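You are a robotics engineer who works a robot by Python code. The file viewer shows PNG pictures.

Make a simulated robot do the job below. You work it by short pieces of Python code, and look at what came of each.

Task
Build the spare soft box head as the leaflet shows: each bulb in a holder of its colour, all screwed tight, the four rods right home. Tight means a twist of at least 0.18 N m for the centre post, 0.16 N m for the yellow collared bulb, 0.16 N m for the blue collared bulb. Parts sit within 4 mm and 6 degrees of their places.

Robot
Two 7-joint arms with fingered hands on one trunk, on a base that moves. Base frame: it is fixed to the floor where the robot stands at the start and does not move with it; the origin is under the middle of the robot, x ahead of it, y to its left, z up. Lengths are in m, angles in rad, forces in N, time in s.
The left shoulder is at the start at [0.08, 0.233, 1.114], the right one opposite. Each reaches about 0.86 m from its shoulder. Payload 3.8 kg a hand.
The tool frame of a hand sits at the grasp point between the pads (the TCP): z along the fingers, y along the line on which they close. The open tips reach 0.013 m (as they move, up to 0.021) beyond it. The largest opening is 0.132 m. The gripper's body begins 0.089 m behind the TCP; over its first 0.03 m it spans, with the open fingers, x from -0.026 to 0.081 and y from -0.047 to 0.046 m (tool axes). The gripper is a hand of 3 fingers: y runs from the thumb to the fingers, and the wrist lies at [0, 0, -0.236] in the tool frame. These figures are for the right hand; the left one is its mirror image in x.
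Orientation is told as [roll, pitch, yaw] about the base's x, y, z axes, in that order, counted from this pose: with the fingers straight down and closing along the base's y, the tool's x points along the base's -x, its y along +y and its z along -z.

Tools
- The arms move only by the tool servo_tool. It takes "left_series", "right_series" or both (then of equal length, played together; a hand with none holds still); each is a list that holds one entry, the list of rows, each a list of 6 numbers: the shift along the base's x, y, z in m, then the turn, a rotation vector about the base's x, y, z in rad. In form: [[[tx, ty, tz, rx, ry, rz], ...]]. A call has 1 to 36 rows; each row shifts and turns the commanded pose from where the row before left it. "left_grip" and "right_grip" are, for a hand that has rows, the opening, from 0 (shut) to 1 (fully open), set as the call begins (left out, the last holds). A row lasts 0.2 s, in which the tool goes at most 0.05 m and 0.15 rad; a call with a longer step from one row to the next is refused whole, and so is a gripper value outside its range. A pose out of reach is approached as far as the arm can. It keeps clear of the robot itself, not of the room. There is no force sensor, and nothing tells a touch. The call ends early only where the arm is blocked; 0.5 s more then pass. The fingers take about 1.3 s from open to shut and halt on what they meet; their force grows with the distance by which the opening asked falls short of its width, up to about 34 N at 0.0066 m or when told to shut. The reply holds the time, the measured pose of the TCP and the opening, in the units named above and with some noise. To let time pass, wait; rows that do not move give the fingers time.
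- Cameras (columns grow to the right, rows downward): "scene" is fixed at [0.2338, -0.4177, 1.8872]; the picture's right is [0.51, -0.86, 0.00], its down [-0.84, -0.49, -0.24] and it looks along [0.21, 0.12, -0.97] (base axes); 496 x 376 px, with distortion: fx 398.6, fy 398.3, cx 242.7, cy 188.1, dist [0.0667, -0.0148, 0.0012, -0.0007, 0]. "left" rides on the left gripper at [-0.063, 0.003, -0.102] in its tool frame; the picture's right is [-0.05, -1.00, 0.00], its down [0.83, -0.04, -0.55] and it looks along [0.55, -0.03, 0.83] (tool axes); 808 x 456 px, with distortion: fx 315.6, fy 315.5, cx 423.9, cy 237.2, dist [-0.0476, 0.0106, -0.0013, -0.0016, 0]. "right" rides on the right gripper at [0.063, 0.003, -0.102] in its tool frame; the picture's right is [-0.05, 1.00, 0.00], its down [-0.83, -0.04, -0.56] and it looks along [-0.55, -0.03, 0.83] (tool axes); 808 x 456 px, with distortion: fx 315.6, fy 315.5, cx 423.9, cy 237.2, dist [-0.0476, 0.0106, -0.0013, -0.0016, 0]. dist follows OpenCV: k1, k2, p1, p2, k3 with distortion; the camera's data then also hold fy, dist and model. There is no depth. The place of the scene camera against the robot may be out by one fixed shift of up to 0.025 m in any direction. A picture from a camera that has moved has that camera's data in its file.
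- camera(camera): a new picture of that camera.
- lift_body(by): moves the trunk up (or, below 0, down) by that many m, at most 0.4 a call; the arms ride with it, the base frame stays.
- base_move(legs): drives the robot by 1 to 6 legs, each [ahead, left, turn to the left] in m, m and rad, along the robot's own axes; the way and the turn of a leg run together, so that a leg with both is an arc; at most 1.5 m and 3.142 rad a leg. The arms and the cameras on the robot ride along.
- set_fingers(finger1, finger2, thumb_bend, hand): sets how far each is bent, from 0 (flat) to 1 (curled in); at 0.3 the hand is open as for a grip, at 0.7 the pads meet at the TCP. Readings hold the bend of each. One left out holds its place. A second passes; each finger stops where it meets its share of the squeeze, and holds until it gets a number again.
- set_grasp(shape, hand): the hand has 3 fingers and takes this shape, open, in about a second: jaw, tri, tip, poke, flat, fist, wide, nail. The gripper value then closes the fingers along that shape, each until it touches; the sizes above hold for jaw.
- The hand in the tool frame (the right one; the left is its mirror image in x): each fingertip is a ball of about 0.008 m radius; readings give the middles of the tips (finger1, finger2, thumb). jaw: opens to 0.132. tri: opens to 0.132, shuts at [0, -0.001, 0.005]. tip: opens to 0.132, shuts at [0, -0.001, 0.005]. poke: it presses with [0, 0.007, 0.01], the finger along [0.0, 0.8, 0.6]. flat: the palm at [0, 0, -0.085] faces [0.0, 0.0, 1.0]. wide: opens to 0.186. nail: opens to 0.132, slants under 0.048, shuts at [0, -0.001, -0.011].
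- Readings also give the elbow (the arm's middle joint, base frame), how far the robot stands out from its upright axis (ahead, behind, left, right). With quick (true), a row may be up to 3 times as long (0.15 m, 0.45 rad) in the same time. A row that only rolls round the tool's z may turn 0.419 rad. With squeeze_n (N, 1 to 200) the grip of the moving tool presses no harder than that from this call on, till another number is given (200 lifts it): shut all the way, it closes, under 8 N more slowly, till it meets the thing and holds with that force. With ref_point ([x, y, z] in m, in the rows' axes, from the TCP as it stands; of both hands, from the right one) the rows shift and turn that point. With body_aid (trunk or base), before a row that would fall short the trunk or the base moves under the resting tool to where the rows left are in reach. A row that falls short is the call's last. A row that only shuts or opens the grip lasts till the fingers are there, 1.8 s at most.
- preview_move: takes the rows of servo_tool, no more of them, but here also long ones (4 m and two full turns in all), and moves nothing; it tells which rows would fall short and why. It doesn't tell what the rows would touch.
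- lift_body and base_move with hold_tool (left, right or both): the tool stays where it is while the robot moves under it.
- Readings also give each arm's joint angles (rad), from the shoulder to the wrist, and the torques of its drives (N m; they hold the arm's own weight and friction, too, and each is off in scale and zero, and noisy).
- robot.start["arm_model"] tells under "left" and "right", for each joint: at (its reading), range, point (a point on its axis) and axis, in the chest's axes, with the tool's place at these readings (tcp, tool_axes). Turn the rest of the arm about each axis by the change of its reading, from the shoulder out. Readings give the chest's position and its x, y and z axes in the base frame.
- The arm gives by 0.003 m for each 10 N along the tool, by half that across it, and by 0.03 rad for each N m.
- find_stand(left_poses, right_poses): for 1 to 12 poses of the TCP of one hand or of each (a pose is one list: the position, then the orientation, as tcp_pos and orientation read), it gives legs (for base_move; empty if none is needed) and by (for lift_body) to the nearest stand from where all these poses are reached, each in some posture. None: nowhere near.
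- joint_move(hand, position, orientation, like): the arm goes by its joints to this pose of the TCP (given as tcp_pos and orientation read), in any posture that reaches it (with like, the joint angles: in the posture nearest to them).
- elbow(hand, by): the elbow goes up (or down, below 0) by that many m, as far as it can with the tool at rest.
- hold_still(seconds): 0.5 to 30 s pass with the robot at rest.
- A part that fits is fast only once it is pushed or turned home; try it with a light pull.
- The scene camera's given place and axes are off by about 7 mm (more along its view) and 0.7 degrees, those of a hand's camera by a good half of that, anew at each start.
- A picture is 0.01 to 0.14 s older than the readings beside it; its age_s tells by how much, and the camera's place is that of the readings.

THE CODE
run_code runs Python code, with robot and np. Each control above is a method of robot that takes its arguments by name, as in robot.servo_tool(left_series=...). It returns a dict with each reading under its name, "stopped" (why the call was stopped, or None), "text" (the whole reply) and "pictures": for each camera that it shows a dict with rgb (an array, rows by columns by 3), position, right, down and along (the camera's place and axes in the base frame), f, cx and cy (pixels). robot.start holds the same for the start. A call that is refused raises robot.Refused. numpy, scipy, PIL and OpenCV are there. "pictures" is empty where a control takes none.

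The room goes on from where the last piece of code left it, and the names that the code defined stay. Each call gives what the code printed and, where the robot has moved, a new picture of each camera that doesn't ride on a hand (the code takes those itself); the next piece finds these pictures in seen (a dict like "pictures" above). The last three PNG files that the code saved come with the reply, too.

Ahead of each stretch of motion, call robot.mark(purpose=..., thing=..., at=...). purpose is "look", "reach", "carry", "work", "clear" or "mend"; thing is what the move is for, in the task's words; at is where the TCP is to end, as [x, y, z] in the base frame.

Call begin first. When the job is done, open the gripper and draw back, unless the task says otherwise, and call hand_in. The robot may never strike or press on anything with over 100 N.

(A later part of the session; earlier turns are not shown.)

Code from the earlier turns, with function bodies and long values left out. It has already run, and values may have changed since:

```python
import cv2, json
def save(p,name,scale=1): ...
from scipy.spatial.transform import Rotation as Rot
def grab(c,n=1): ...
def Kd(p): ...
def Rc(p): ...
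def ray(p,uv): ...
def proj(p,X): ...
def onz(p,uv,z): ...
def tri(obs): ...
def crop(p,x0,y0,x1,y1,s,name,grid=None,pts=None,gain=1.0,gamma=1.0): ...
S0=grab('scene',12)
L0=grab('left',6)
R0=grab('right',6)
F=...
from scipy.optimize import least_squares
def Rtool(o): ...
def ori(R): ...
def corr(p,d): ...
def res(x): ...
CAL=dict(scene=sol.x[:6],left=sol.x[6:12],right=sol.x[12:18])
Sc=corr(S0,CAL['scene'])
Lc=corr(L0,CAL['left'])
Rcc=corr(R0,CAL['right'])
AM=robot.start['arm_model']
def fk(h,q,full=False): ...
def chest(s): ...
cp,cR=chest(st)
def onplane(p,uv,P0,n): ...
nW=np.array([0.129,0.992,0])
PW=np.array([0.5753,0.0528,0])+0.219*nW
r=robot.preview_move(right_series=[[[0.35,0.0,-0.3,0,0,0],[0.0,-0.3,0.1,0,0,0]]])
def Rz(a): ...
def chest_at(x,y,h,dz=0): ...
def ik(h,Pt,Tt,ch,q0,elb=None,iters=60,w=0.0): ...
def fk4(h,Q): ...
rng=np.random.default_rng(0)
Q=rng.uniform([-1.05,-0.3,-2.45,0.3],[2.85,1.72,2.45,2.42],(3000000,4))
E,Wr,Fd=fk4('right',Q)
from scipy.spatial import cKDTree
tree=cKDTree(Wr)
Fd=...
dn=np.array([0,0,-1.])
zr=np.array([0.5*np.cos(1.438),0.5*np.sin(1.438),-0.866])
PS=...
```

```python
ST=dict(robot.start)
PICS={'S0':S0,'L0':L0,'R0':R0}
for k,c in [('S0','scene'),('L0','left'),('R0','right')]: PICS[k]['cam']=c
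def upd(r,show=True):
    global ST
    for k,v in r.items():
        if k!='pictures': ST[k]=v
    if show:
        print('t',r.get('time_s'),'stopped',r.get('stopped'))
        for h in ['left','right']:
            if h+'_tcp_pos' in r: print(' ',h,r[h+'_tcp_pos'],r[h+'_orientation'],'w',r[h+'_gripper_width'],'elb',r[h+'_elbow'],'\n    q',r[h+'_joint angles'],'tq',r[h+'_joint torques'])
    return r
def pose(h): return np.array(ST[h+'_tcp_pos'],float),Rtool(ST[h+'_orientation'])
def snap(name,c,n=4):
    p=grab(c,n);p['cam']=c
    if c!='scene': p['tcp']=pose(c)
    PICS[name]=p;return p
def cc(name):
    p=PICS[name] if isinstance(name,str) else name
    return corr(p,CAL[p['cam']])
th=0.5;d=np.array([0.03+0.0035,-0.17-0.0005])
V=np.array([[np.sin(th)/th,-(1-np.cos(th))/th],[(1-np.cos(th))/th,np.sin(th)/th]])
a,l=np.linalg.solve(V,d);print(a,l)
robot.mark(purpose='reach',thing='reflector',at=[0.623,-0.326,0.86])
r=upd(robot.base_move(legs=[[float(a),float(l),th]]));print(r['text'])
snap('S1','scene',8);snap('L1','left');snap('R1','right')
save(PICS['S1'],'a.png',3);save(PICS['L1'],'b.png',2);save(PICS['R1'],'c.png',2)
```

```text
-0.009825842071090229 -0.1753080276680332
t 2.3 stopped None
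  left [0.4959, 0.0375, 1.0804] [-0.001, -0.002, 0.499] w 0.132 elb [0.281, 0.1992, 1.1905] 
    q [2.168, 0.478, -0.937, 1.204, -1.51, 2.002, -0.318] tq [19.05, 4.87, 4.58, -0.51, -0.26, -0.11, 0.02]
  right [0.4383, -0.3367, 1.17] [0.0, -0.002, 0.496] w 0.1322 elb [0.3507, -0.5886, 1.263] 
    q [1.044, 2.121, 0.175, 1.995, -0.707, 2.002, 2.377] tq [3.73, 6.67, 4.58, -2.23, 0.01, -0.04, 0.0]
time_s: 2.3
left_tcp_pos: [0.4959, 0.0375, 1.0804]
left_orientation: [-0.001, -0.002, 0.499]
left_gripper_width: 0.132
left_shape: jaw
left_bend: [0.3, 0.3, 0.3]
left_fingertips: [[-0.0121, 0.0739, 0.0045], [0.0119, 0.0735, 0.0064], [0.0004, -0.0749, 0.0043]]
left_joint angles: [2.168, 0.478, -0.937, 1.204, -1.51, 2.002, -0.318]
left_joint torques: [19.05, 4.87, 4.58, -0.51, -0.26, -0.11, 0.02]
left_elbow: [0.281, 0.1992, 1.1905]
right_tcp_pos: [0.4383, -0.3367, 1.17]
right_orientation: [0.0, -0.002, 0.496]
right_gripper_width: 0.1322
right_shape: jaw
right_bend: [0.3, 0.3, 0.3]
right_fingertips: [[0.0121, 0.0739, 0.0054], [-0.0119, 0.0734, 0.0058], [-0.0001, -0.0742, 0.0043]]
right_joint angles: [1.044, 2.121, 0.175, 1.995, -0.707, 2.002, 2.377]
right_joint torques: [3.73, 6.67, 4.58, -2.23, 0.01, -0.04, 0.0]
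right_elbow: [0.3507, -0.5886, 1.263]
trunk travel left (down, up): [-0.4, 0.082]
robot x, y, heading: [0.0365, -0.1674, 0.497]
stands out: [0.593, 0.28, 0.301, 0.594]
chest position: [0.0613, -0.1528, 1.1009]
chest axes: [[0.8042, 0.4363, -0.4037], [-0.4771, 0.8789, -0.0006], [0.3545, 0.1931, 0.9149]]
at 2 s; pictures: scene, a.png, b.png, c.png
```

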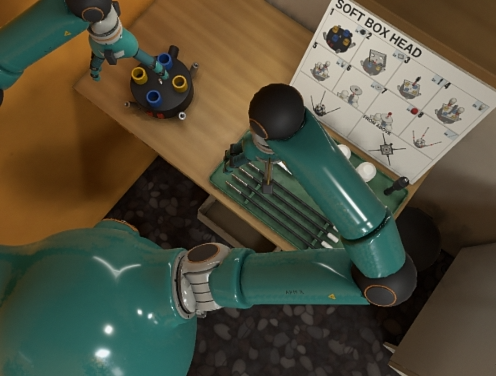

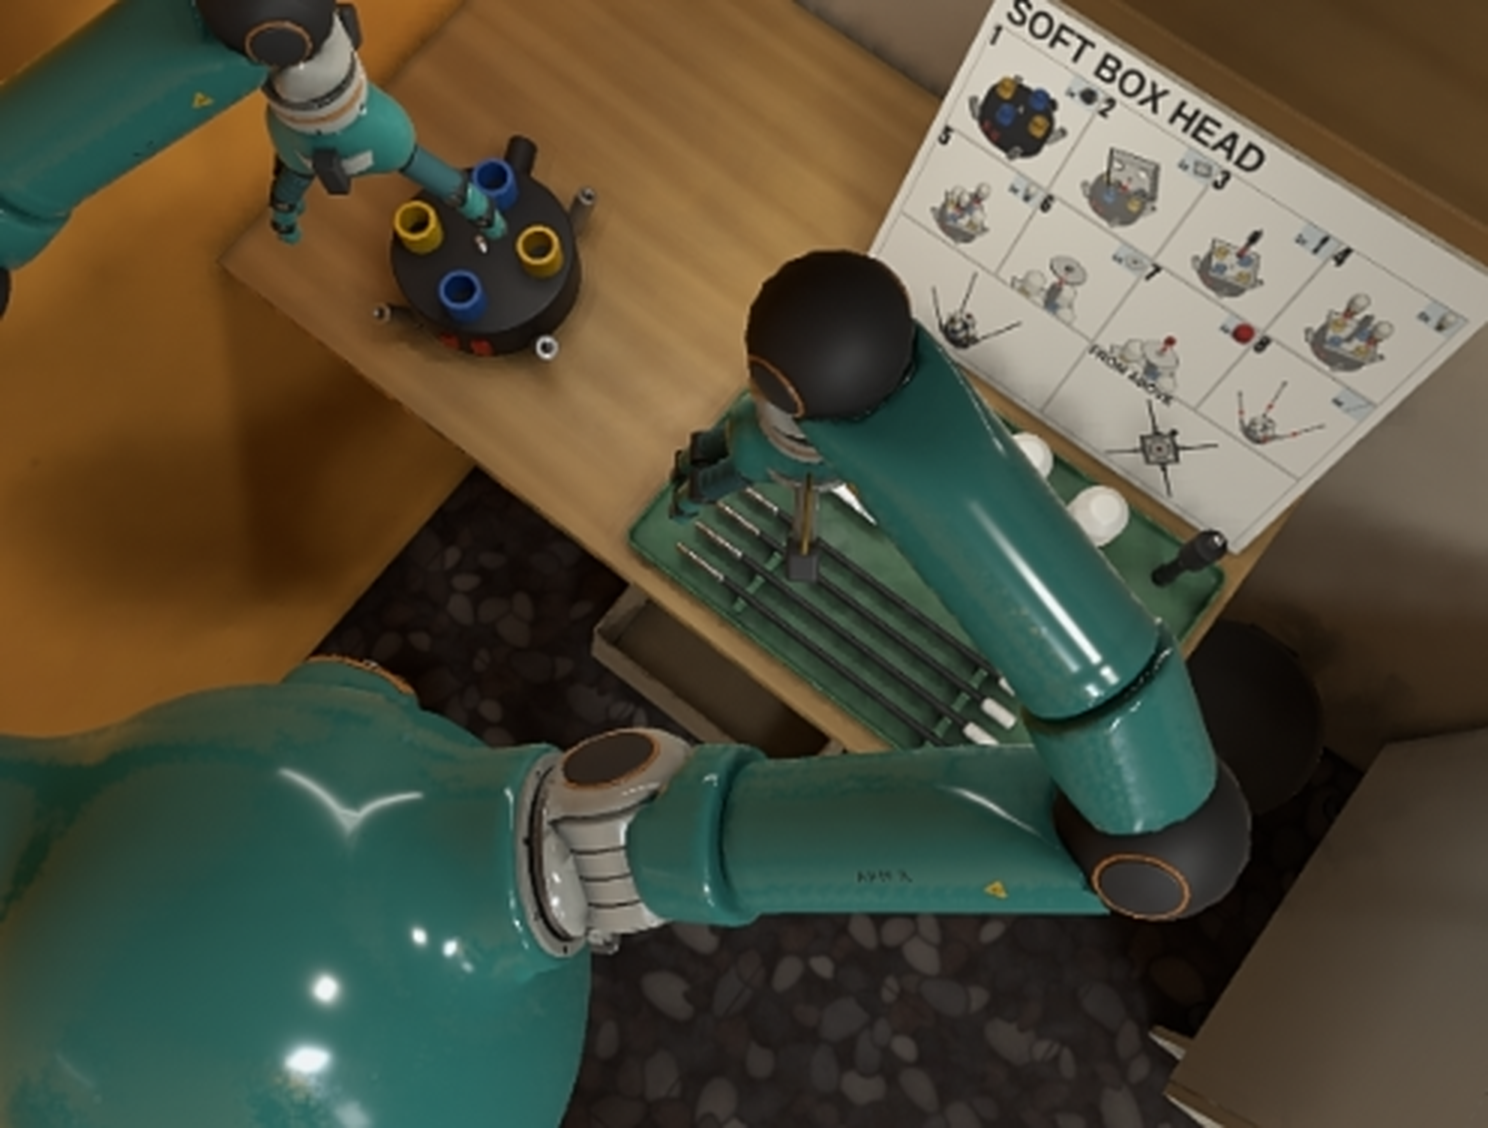

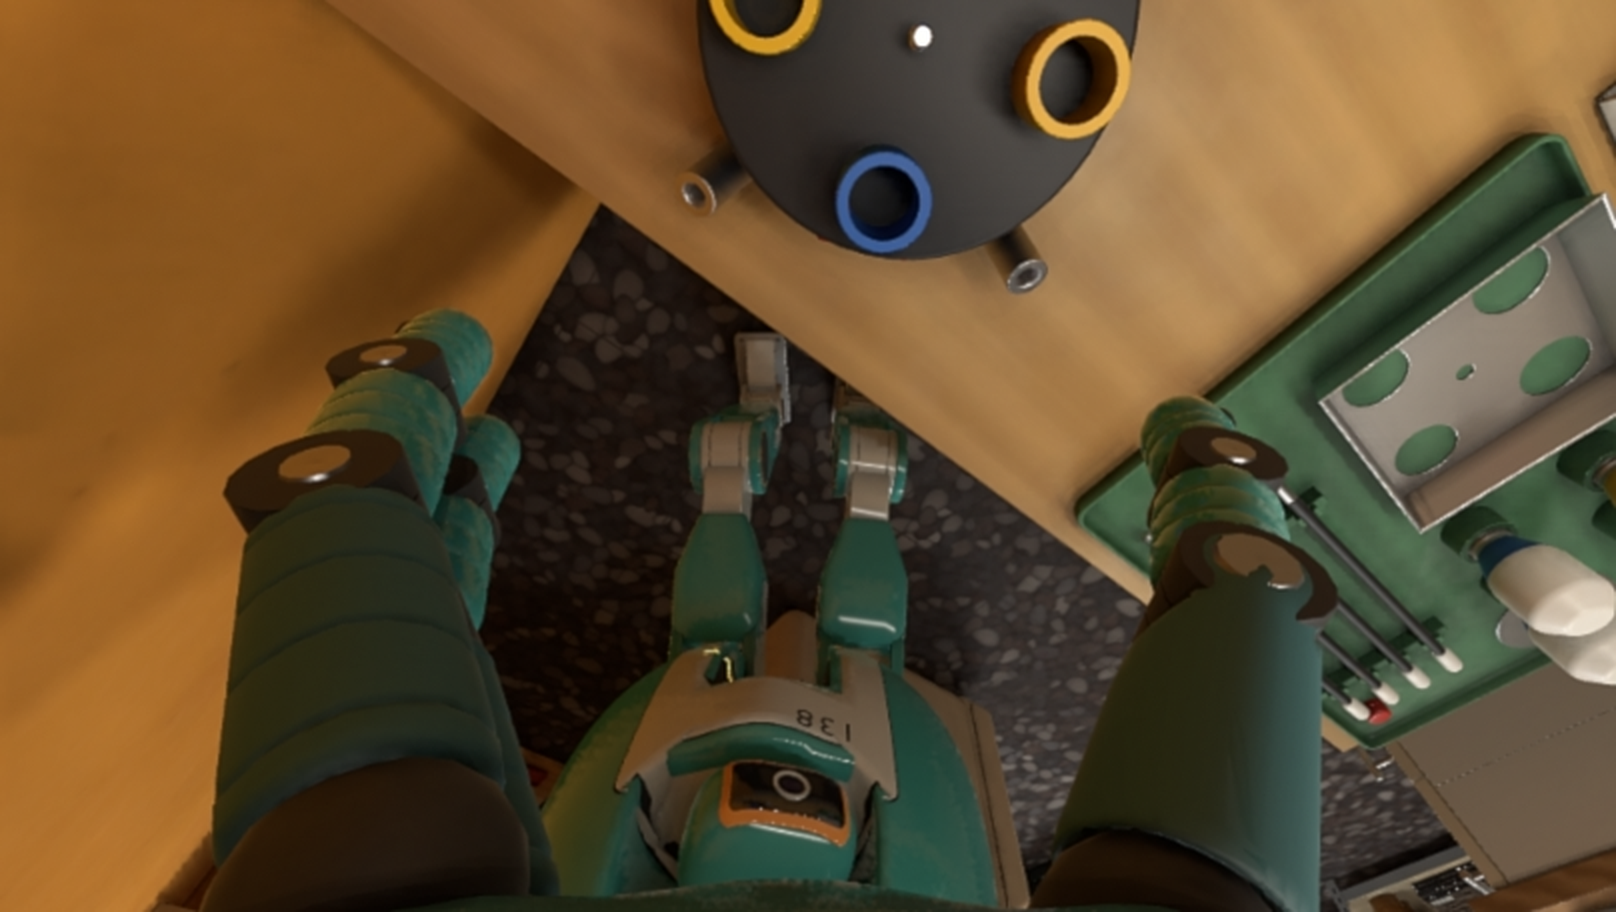

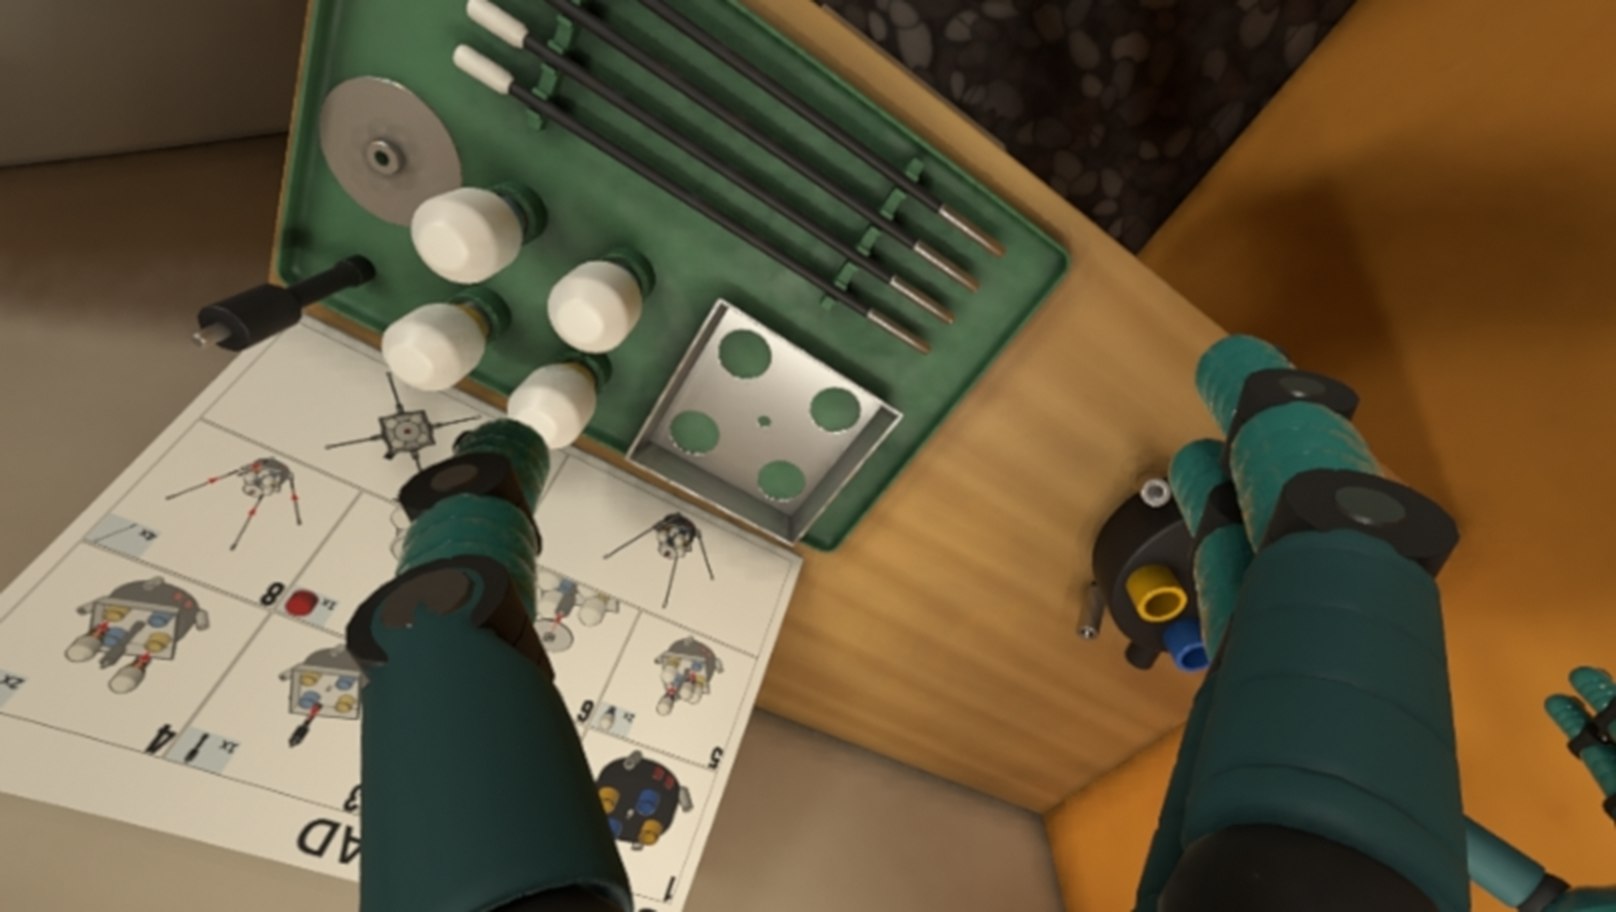

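```python
crop(PICS['R1'],80,10,330,240,6,'a.png',grid=10,gamma=0.7)
crop(PICS['R1'],300,70,620,350,5,'b.png',grid=10,gamma=0.8)
crop(PICS['L1'],325,0,585,160,6,'c.png',grid=10,gamma=0.7)
```

```text
at 2 s; pictures: a.png, b.png, c.png
```

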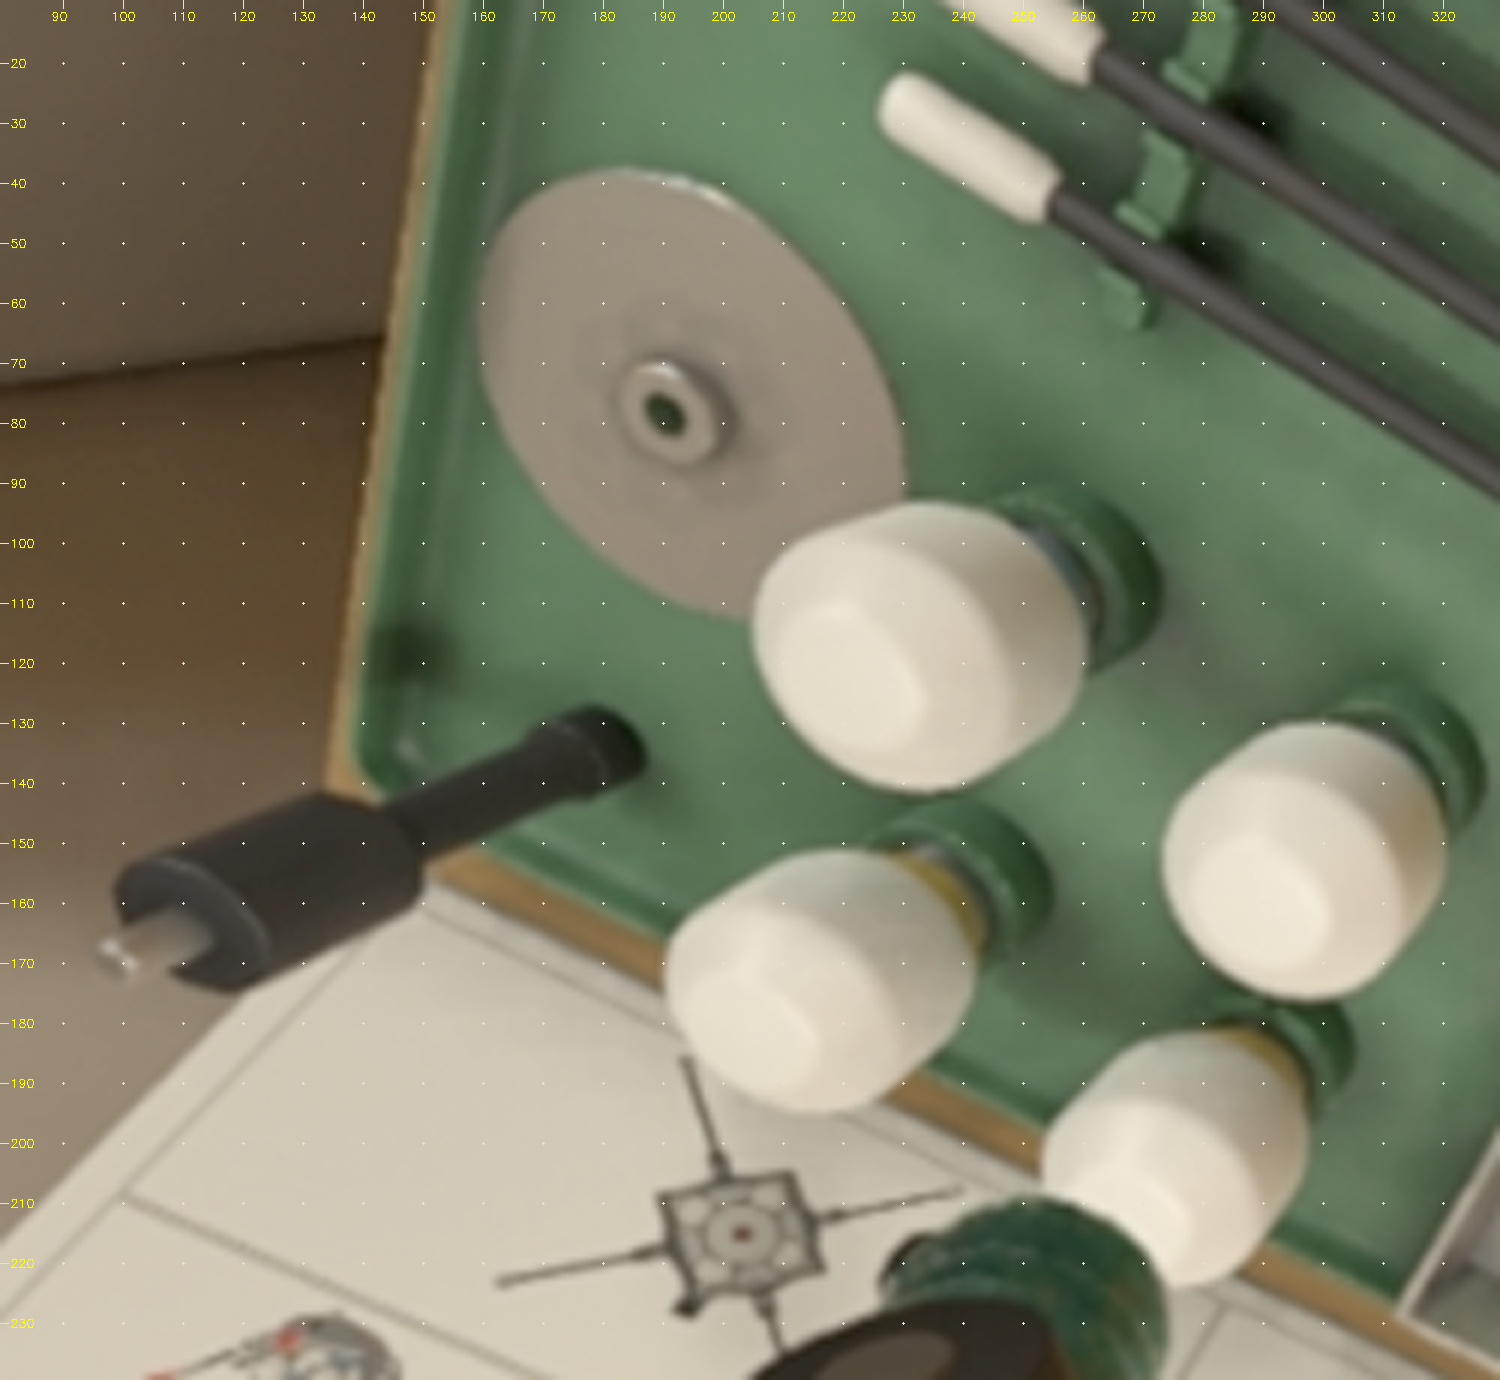

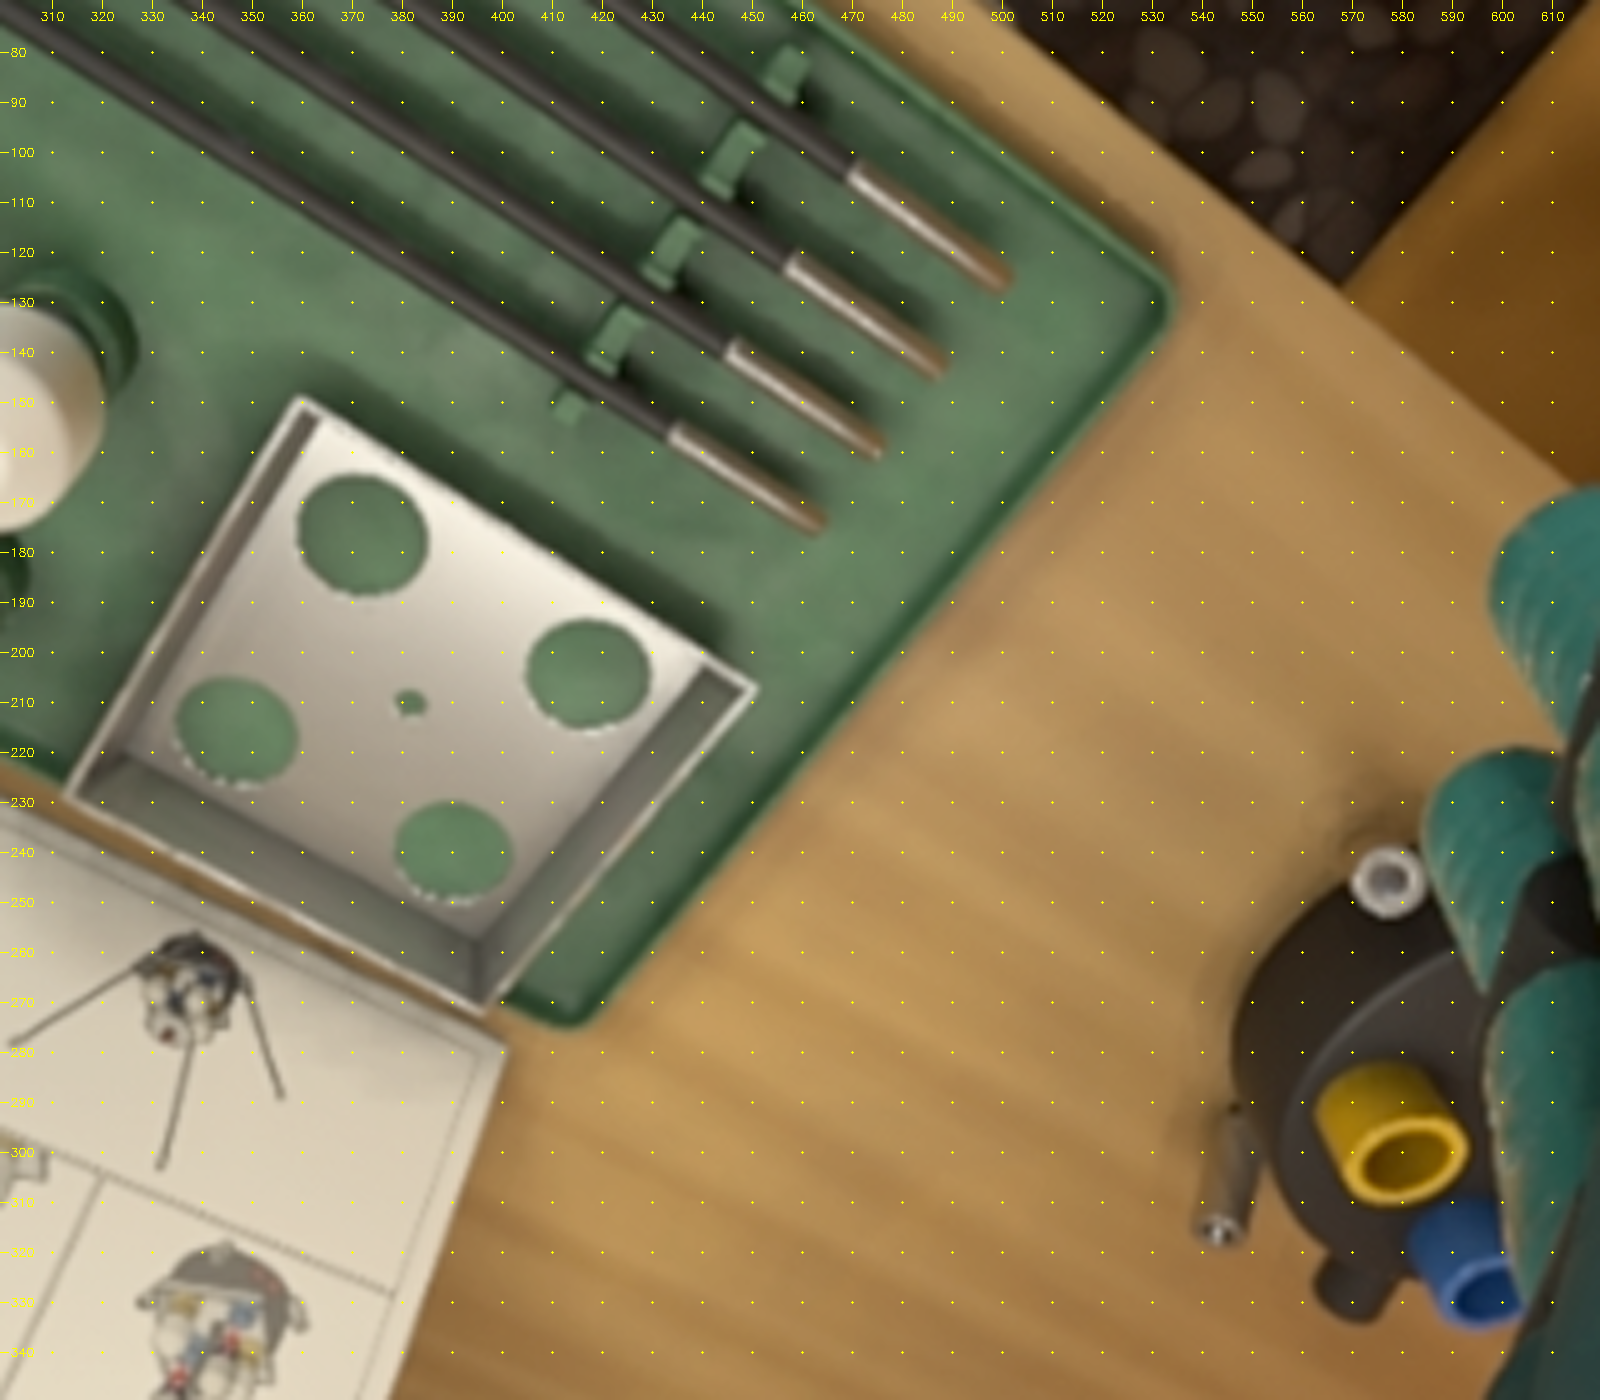

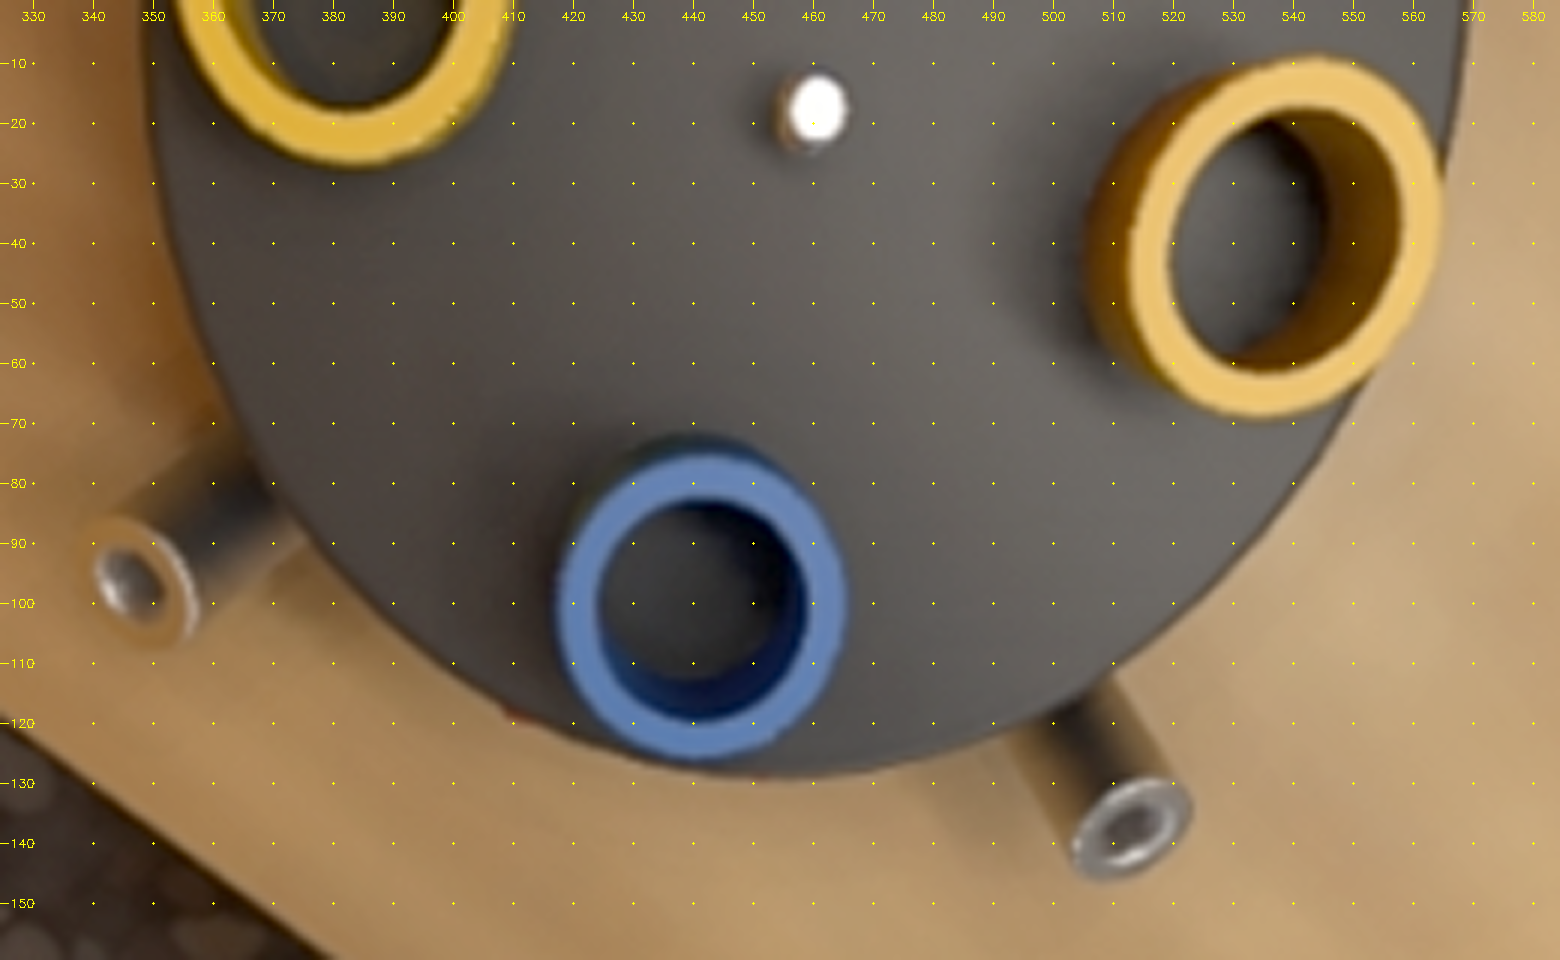

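```python
from scipy.ndimage import map_coordinates, gaussian_filter1d
print(np.array([robot.camera(camera='right')['pictures']['right']['position'] for i in range(5)]))
PAR={};PRI={};OBS=[]
def par(n,v,sig=None,mean=None):
    PAR[n]=np.array(v,float).ravel()
    if sig is not None: PRI[n]=(np.array(v if mean is None else mean,float).ravel(),np.ones(len(PAR[n]))*np.array(sig,float))
par('cal_scene',CAL['scene'],[.017]*3+[.008]*3,np.zeros(6))
for h in ['left','right']: par('cal_'+h,CAL[h],[.003]*3+[.005]*3,np.zeros(6))
par('stand0',np.zeros(3),[.001,.001,.002])
def rv(w):
    t=np.sqrt(w@w)
    if t<1e-12: return np.eye(3)
    k=w/t;K=np.array([[0,-k[2],k[1]],[k[2],0,-k[0]],[-k[1],k[0],0]]);return np.eye(3)+np.sin(t)*K+(1-np.cos(t))*K@K
def Rz(a): c,s=np.cos(a),np.sin(a);return np.array([[c,-s,0],[s,c,0],[0,0,1.]])
def reg(n,stand=None):
    p=PICS[n];p['R']=Rc(p);p['deps']=['cal_'+p['cam']]
    if p['cam']!='scene':
        par('pic_'+n,np.zeros(6),[.0004]*3+[.0012]*3);p['deps'].append('pic_'+n)
        if stand: p['deps'].append(stand)
    p['stand']=stand
def camof(n,P=PAR):
    p=PICS[n];R=p['R'];o=np.array(p['position'],float)
    d=P['cal_'+p['cam']]
    if p['cam']!='scene': d=d+P['pic_'+n]
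    o=o+R@d[:3];R=R@rv(d[3:])
    if p['stand']:
        s=P[p['stand']];Q=Rz(s[2]);o=Q@o+np.array([s[0],s[1],0]);R=Q@R
    return o,R
def cc(n):
    q=dict(PICS[n]);o,R=camof(n);q['position']=o;q['right'],q['down'],q['along']=R.T;return q
def nrm(n,uv):
    K,d=Kd(PICS[n])
    x=cv2.undistortPointsIter(np.array(uv,float).reshape(-1,1,2),K,d,None,None,(3,50,1e-10)).reshape(-1,2)
    return np.c_[x,np.ones(len(x))]
def add_pt(n,uv,fn,deps,sig=0.5,tag=''):
    x=nrm(n,uv)[0];f=PICS[n]['f']
    def r(P):
        o,R=camof(n,P);Y=(fn(P)-o)@R;return (Y[:2]/Y[2]-x[:2])*f/sig
    OBS.append(dict(pic=n,deps=PICS[n]['deps']+deps,fn=r,tag=tag,sig=sig))
def freept(name,obs,sig=0.5):
    if name not in PAR: par(name,tri([(cc(n),np.array(uv,float)) for n,uv in obs.items()])[0],0.05)
    for n,uv in obs.items(): add_pt(n,uv,lambda P,name=name:P[name],[name],sig*(0.7 if PICS[n]['cam']=='scene' else 1),name)
def circ_pts(c,ax,r,a):
    e1=np.cross(ax,[0,1.,0]) if abs(ax[1])<0.9 else np.cross(ax,[1.,0,0]);e1/=np.linalg.norm(e1);e2=np.cross(ax,e1)
    return c+r*(np.outer(np.cos(a),e1)+np.outer(np.sin(a),e2))
def edges(n,uv,nr,w=2.5,thr=4.0,pol=None):
    p=PICS[n];im=p['rgb'].astype(float);s=np.arange(-w-1.5,w+1.51,0.25)
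    X=uv[:,None,:]+s[None,:,None]*nr[:,None,:]
    ok=(X[...,0].min(1)>=0)&(X[...,1].min(1)>=0)&(X[...,0].max(1)<=im.shape[1]-1)&(X[...,1].max(1)<=im.shape[0]-1)
    if 'spl' not in p:
        from scipy.ndimage import spline_filter
        p['spl']=[spline_filter(im[...,c],3) for c in range(3)]
    prof=np.stack([map_coordinates(p['spl'][c],[X[...,1],X[...,0]],order=3,prefilter=False,mode='nearest') for c in range(3)],-1)
    g=gaussian_filter1d(prof,2.0,axis=1,order=1)*4
    m=np.linalg.norm(g,axis=2) if pol is None else np.clip(g@(np.array(pol,float)/np.linalg.norm(pol)),0,None)
    m[:,:5]=0;m[:,-5:]=0
    i=m.argmax(1);k=np.arange(len(i));ok&=(i>5)&(i<len(s)-6)&(m[k,i]>thr)
    i=np.clip(i,1,len(s)-2);a,b,c=m[k,i-1],m[k,i],m[k,i+1]
    off=s[i]+0.25*0.5*(a-c)/np.where(np.abs(a-2*b+c)>1e-9,a-2*b+c,1)
    return uv+off[:,None]*nr,ok
def circ_edges(n,c,ax,r,w=2.5,N=48,thr=4.0,pol=None,keep=None):
    q=cc(n);a=np.linspace(0,2*np.pi,N,endpoint=False);X=circ_pts(c,ax,r,a)
    uv=proj(q,X);t=proj(q,circ_pts(c,ax,r,a+0.01))-uv;nr=np.c_[t[:,1],-t[:,0]];nr/=np.linalg.norm(nr,axis=1)[:,None]
    nr*=np.sign(np.sum(nr*(uv-proj(q,c)),1))[:,None]
    e,ok=edges(n,uv,nr,w,thr,pol)
    ok&=((X-q['position'])@q['along']>0.01)
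    if keep is not None: ok&=keep(uv,X)
    return e[ok]
def circ_res(o,R,x,f,c,ax,r):
    v=x@R.T;t=((c-o)@ax)/(v@ax);X=o+v*t[:,None];d=X-c;L=np.linalg.norm(d,axis=1);u=d/L[:,None]
    # gradient of radial distance per normalised pixel
    G=t[:,None]*(u@R[:,:2]-np.outer(np.sum(u*v,1)/(v@ax),ax@R[:,:2]))
    return (L-r)/np.linalg.norm(G,axis=1)*f
EDG={}
def add_circ(n,fn,deps,tag,w=2.5,N=48,thr=4.0,pol=None,keep=None,sig=0.6,e=None):
    global OBS
    OBS=[o for o in OBS if not(o['pic']==n and o['tag']==tag)]
    if e is None: e=circ_edges(n,*fn(PAR),w=w,N=N,thr=thr,pol=pol,keep=keep)
    EDG[(n,tag)]=e
    if len(e)<4: return
    x=nrm(n,e);f=PICS[n]['f']
    OBS.append(dict(pic=n,deps=PICS[n]['deps']+deps,fn=lambda P:circ_res(*camof(n,P),x,f,*fn(P))/sig,tag=tag,sig=sig))
def add_con(fn,deps,tag): OBS.append(dict(pic=None,deps=deps,fn=fn,tag=tag,sig=1))
def solve(it=6,free=None,verbose=False):
    global COV,IDX
    names=[k for k in PAR if free is None or k in free];IDX={};N=0
    for k in names: IDX[k]=np.arange(N,N+len(PAR[k]));N+=len(PAR[k])
    for _ in range(it):
        H=np.eye(N)*1e-3;g=np.zeros(N)
        for k in names:
            if k in PRI:
                m,s=PRI[k];i=IDX[k];H[i,i]+=1/s**2;g[i]+=(PAR[k]-m)/s**2
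        for o in OBS:
            ds=[d for d in dict.fromkeys(o['deps']) if d in IDX]
            if not ds: continue
            r0=o['fn'](PAR);J=[]
            for d in ds:
                for j in range(len(PAR[d])):
                    PAR[d][j]+=1e-6;J.append((o['fn'](PAR)-r0)/1e-6);PAR[d][j]-=1e-6
            J=np.array(J).T;i=np.concatenate([IDX[d] for d in ds])
            w=1/(1+(r0/1.5)**2) if o['pic'] else np.ones(len(r0))
            H[np.ix_(i,i)]+=J.T@(J*w[:,None]);g[i]+=J.T@(w*r0)
        dx=-np.linalg.solve(H,g)
        for k in names: PAR[k]+=dx[IDX[k]]
        if np.abs(dx).max()<1e-5: break
    COV=np.linalg.inv(H)
def sd(k): return np.sqrt(np.diag(COV)[IDX[k]])
def show(*ks):
    for k in ks: print(k,PAR[k].round(4),'+-',(sd(k)*1000).round(2) if k in IDX else '')
def report(pics=None,thr=0):
    for o in OBS:
        if o['pic'] and (pics is None or o['pic'] in pics):
            r=o['fn'](PAR)*o['sig'];m=np.median(np.abs(r)) if len(r)>2 else np.abs(r).max()
            if m>thr: print(o['pic'],o['tag'],len(r),round(m,2))
for n in PICS: reg(n,'stand0' if n in('L0','R0') else None)
Z=np.array([0,0,1.])
# head: x,y,yaw ; hd: holder top z, holder pitch radius, outer r, inner r, body top z, body r, stud top z, stud r ; sk: mouth radius, mouth z, outer r, bore r
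par('head',[0.5753,0.0528,np.radians(18.4)],[.01,.01,.1]);par('hd',[0.930,0.055,0.018,0.0135,0.905,0.08,0.918,0.004],0.01);par('sk',[0.108,0.892,0.008,0.004],0.01)
par('refl',[0.6228,-0.3259,np.radians(35.8)],[.01,.01,.1]);par('rf',[0.8464,0.0195,0.0045,0.871,0.1055],0.01)
def hpt(P,H,r,a,z): h=P[H];return np.array([h[0]+r*np.cos(h[2]+a),h[1]+r*np.sin(h[2]+a),z])
def holder(k,which,H='head'): return lambda P:(hpt(P,H,P['hd'][1],k*np.pi/2,P['hd'][0]),Z,P['hd'][2+which])
def sockax(P,k,H='head'): a=P[H][2]+np.pi/4+k*np.pi/2;return np.array([.5*np.cos(a),.5*np.sin(a),np.sqrt(.75)])
def sock(k,which,H='head'): return lambda P:(hpt(P,H,P['sk'][0],np.pi/4+k*np.pi/2,P['sk'][1]),sockax(P,k,H),P['sk'][2+which])
def body(H='head'): return lambda P:(hpt(P,H,0,0,P['hd'][4]),Z,P['hd'][5])
def stud(H='head'): return lambda P:(hpt(P,H,0,0,P['hd'][6]),Z,P['hd'][7])
def rhole(k): return lambda P:(hpt(P,'refl',P['hd'][1],k*np.pi/2,P['rf'][0]),Z,P['rf'][1])
def rcorner(k): return lambda P:hpt(P,'refl',P['rf'][4],k*np.pi/2,P['rf'][3])
mp=dict(S='S0',R='R0',L='L0')
FO={k:{mp[c]:uv for c,uv in v.items()} for k,v in F.items()}
for k,uv in dict(rodtipA=(501.5,126.4),rodtipB=(488.3,143.8),rodtipC=(476,159.8),rodtipD=(464.3,175),rodfA=(469.8,104),rodfB=(457.2,122.3),rodfC=(445.3,139.6),rodfD=(433.8,156),rodendD=(228,25.5),reflNR=(359.3,148.2),reflNL=(451.5,207),reflFL=(396.3,273.3),reflFR=(311.7,229),holeC=(381.7,210),bulbNR=(222.8,121.8),bulbNL=(290,160),bulbFR=(205.3,179.2),disc=(190,78.3),postbase=(180.5,134.5),sockNR=(577.2,245.8)).items(): FO[k]['R1']=uv
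FO['stud']['L1']=(460.7,17.5);FO['sockNR']['L1']=(513,137.7);FO['sockNL']['L1']=(347,96.6)
FO['sockFR']=dict(S0=(195.4,64.8),R1=(543.2,315.5));FO['posttop']=dict(S0=(405.7,179.6),R1=(99.3,168.6))
for k,v in FO.items():
    if k.startswith(('rod','bulb','post')) or k in('disc','cap'): freept(k,v,0.7)
for k,j in dict(reflFL=0,reflNL=1,reflNR=2,reflFR=3).items():
    for n,uv in FO[k].items(): add_pt(n,uv,rcorner(j),['refl','rf'],0.7,k)
for n,uv in FO['holeC'].items(): add_pt(n,uv,lambda P:hpt(P,'refl',0,0,P['rf'][0]),['refl','rf'],0.4,'holeC')
for n,uv in FO['stud'].items(): add_pt(n,uv,lambda P:stud()(P)[0],['head','hd'],0.4,'stud')
for k,j in dict(sockNL=1,sockNR=2,sockFR=3).items():
    for n,uv in FO[k].items(): add_pt(n,uv,lambda P,j=j:sock(j,0)(P)[0],['head','sk'],0.5,k)
for g in ['rod','bulb']:
    ks=[k for k in FO if k.startswith(g)]
    add_con(lambda P,ks=ks:(lambda z:(z-z.mean())/0.0003)(np.array([P[k][2] for k in ks])),ks,g)
add_con(lambda P:(P['posttop']-P['postbase'])[:2]/0.0003,['posttop','postbase'],'postv')
solve(15);show('cal_scene','cal_left','cal_right','stand0','head','hd','sk','refl','rf');report(thr=0.8)
def overlay(n,fns,box,s,name,gamma=0.8,extra=None,N=48):
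    q=cc(n);pts=[proj(q,circ_pts(*f(PAR),np.linspace(0,2*np.pi,N,endpoint=False))) for f in fns]
    if extra is not None: pts.append(proj(q,np.array(extra).reshape(-1,3)))
    return crop(q,*box,s,name,grid=10,pts=np.concatenate(pts),gamma=gamma)
HF=lambda H='head':[holder(k,w,H) for k in range(4) for w in (0,1)]+[sock(k,w,H) for k in range(4) for w in (0,1)]+[body(H),stud(H)]
overlay('L1',HF(),(325,0,585,160),5,'a.png');overlay('R1',HF()+[rhole(k) for k in range(4)],(300,140,620,350),5,'b.png');overlay('S1',HF(),(115,35,210,130),10,'c.png')
```

```text
[[ 0.3821 -0.366   1.2707]
 [ 0.3821 -0.366   1.2707]
 [ 0.3821 -0.366   1.2707]
 [ 0.3821 -0.366   1.2707]
 [ 0.3821 -0.366   1.2707]]
cal_scene [-0.0066  0.0039  0.0027 -0.0068 -0.0032  0.002 ] +- [5.86 5.7  5.68 5.18 5.27 3.29]
cal_left [ 0.0023  0.0005 -0.0007 -0.0007  0.0028  0.0006] +- [1.86 2.1  2.08 4.13 3.08 3.33]
cal_right [-0.0011 -0.0015  0.0003  0.0037 -0.0003 -0.0032] +- [2.21 2.03 2.24 2.67 2.87 3.  ]
stand0 [-0.0008  0.0003 -0.0004] +- [0.8  0.84 1.25]
head [0.5722 0.0503 0.3166] +- [2.02 1.94 3.8 ]
hd [0.93   0.055  0.018  0.0135 0.905  0.08   0.9171 0.004 ] +- [10.   10.   10.   10.   10.   10.    2.85 10.  ]
sk [0.1083 0.8912 0.008  0.004 ] +- [ 0.79  2.84 10.   10.  ]
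refl [ 0.618  -0.3263  0.6255] +- [2.32 2.28 4.27]
rf [0.8483 0.0195 0.0045 0.8723 0.105 ] +- [ 3.09 10.   10.    2.89  0.79]
L0 rodtipA 2 0.8
R0 rodendD 2 0.86
R0 bulbFR 2 1.14
R1 bulbFR 2 0.97
R1 postbase 2 0.97
R1 sockNR 2 1.17
R1 sockFR 2 1.09
at 2 s; pictures: a.png, b.png, c.png
```

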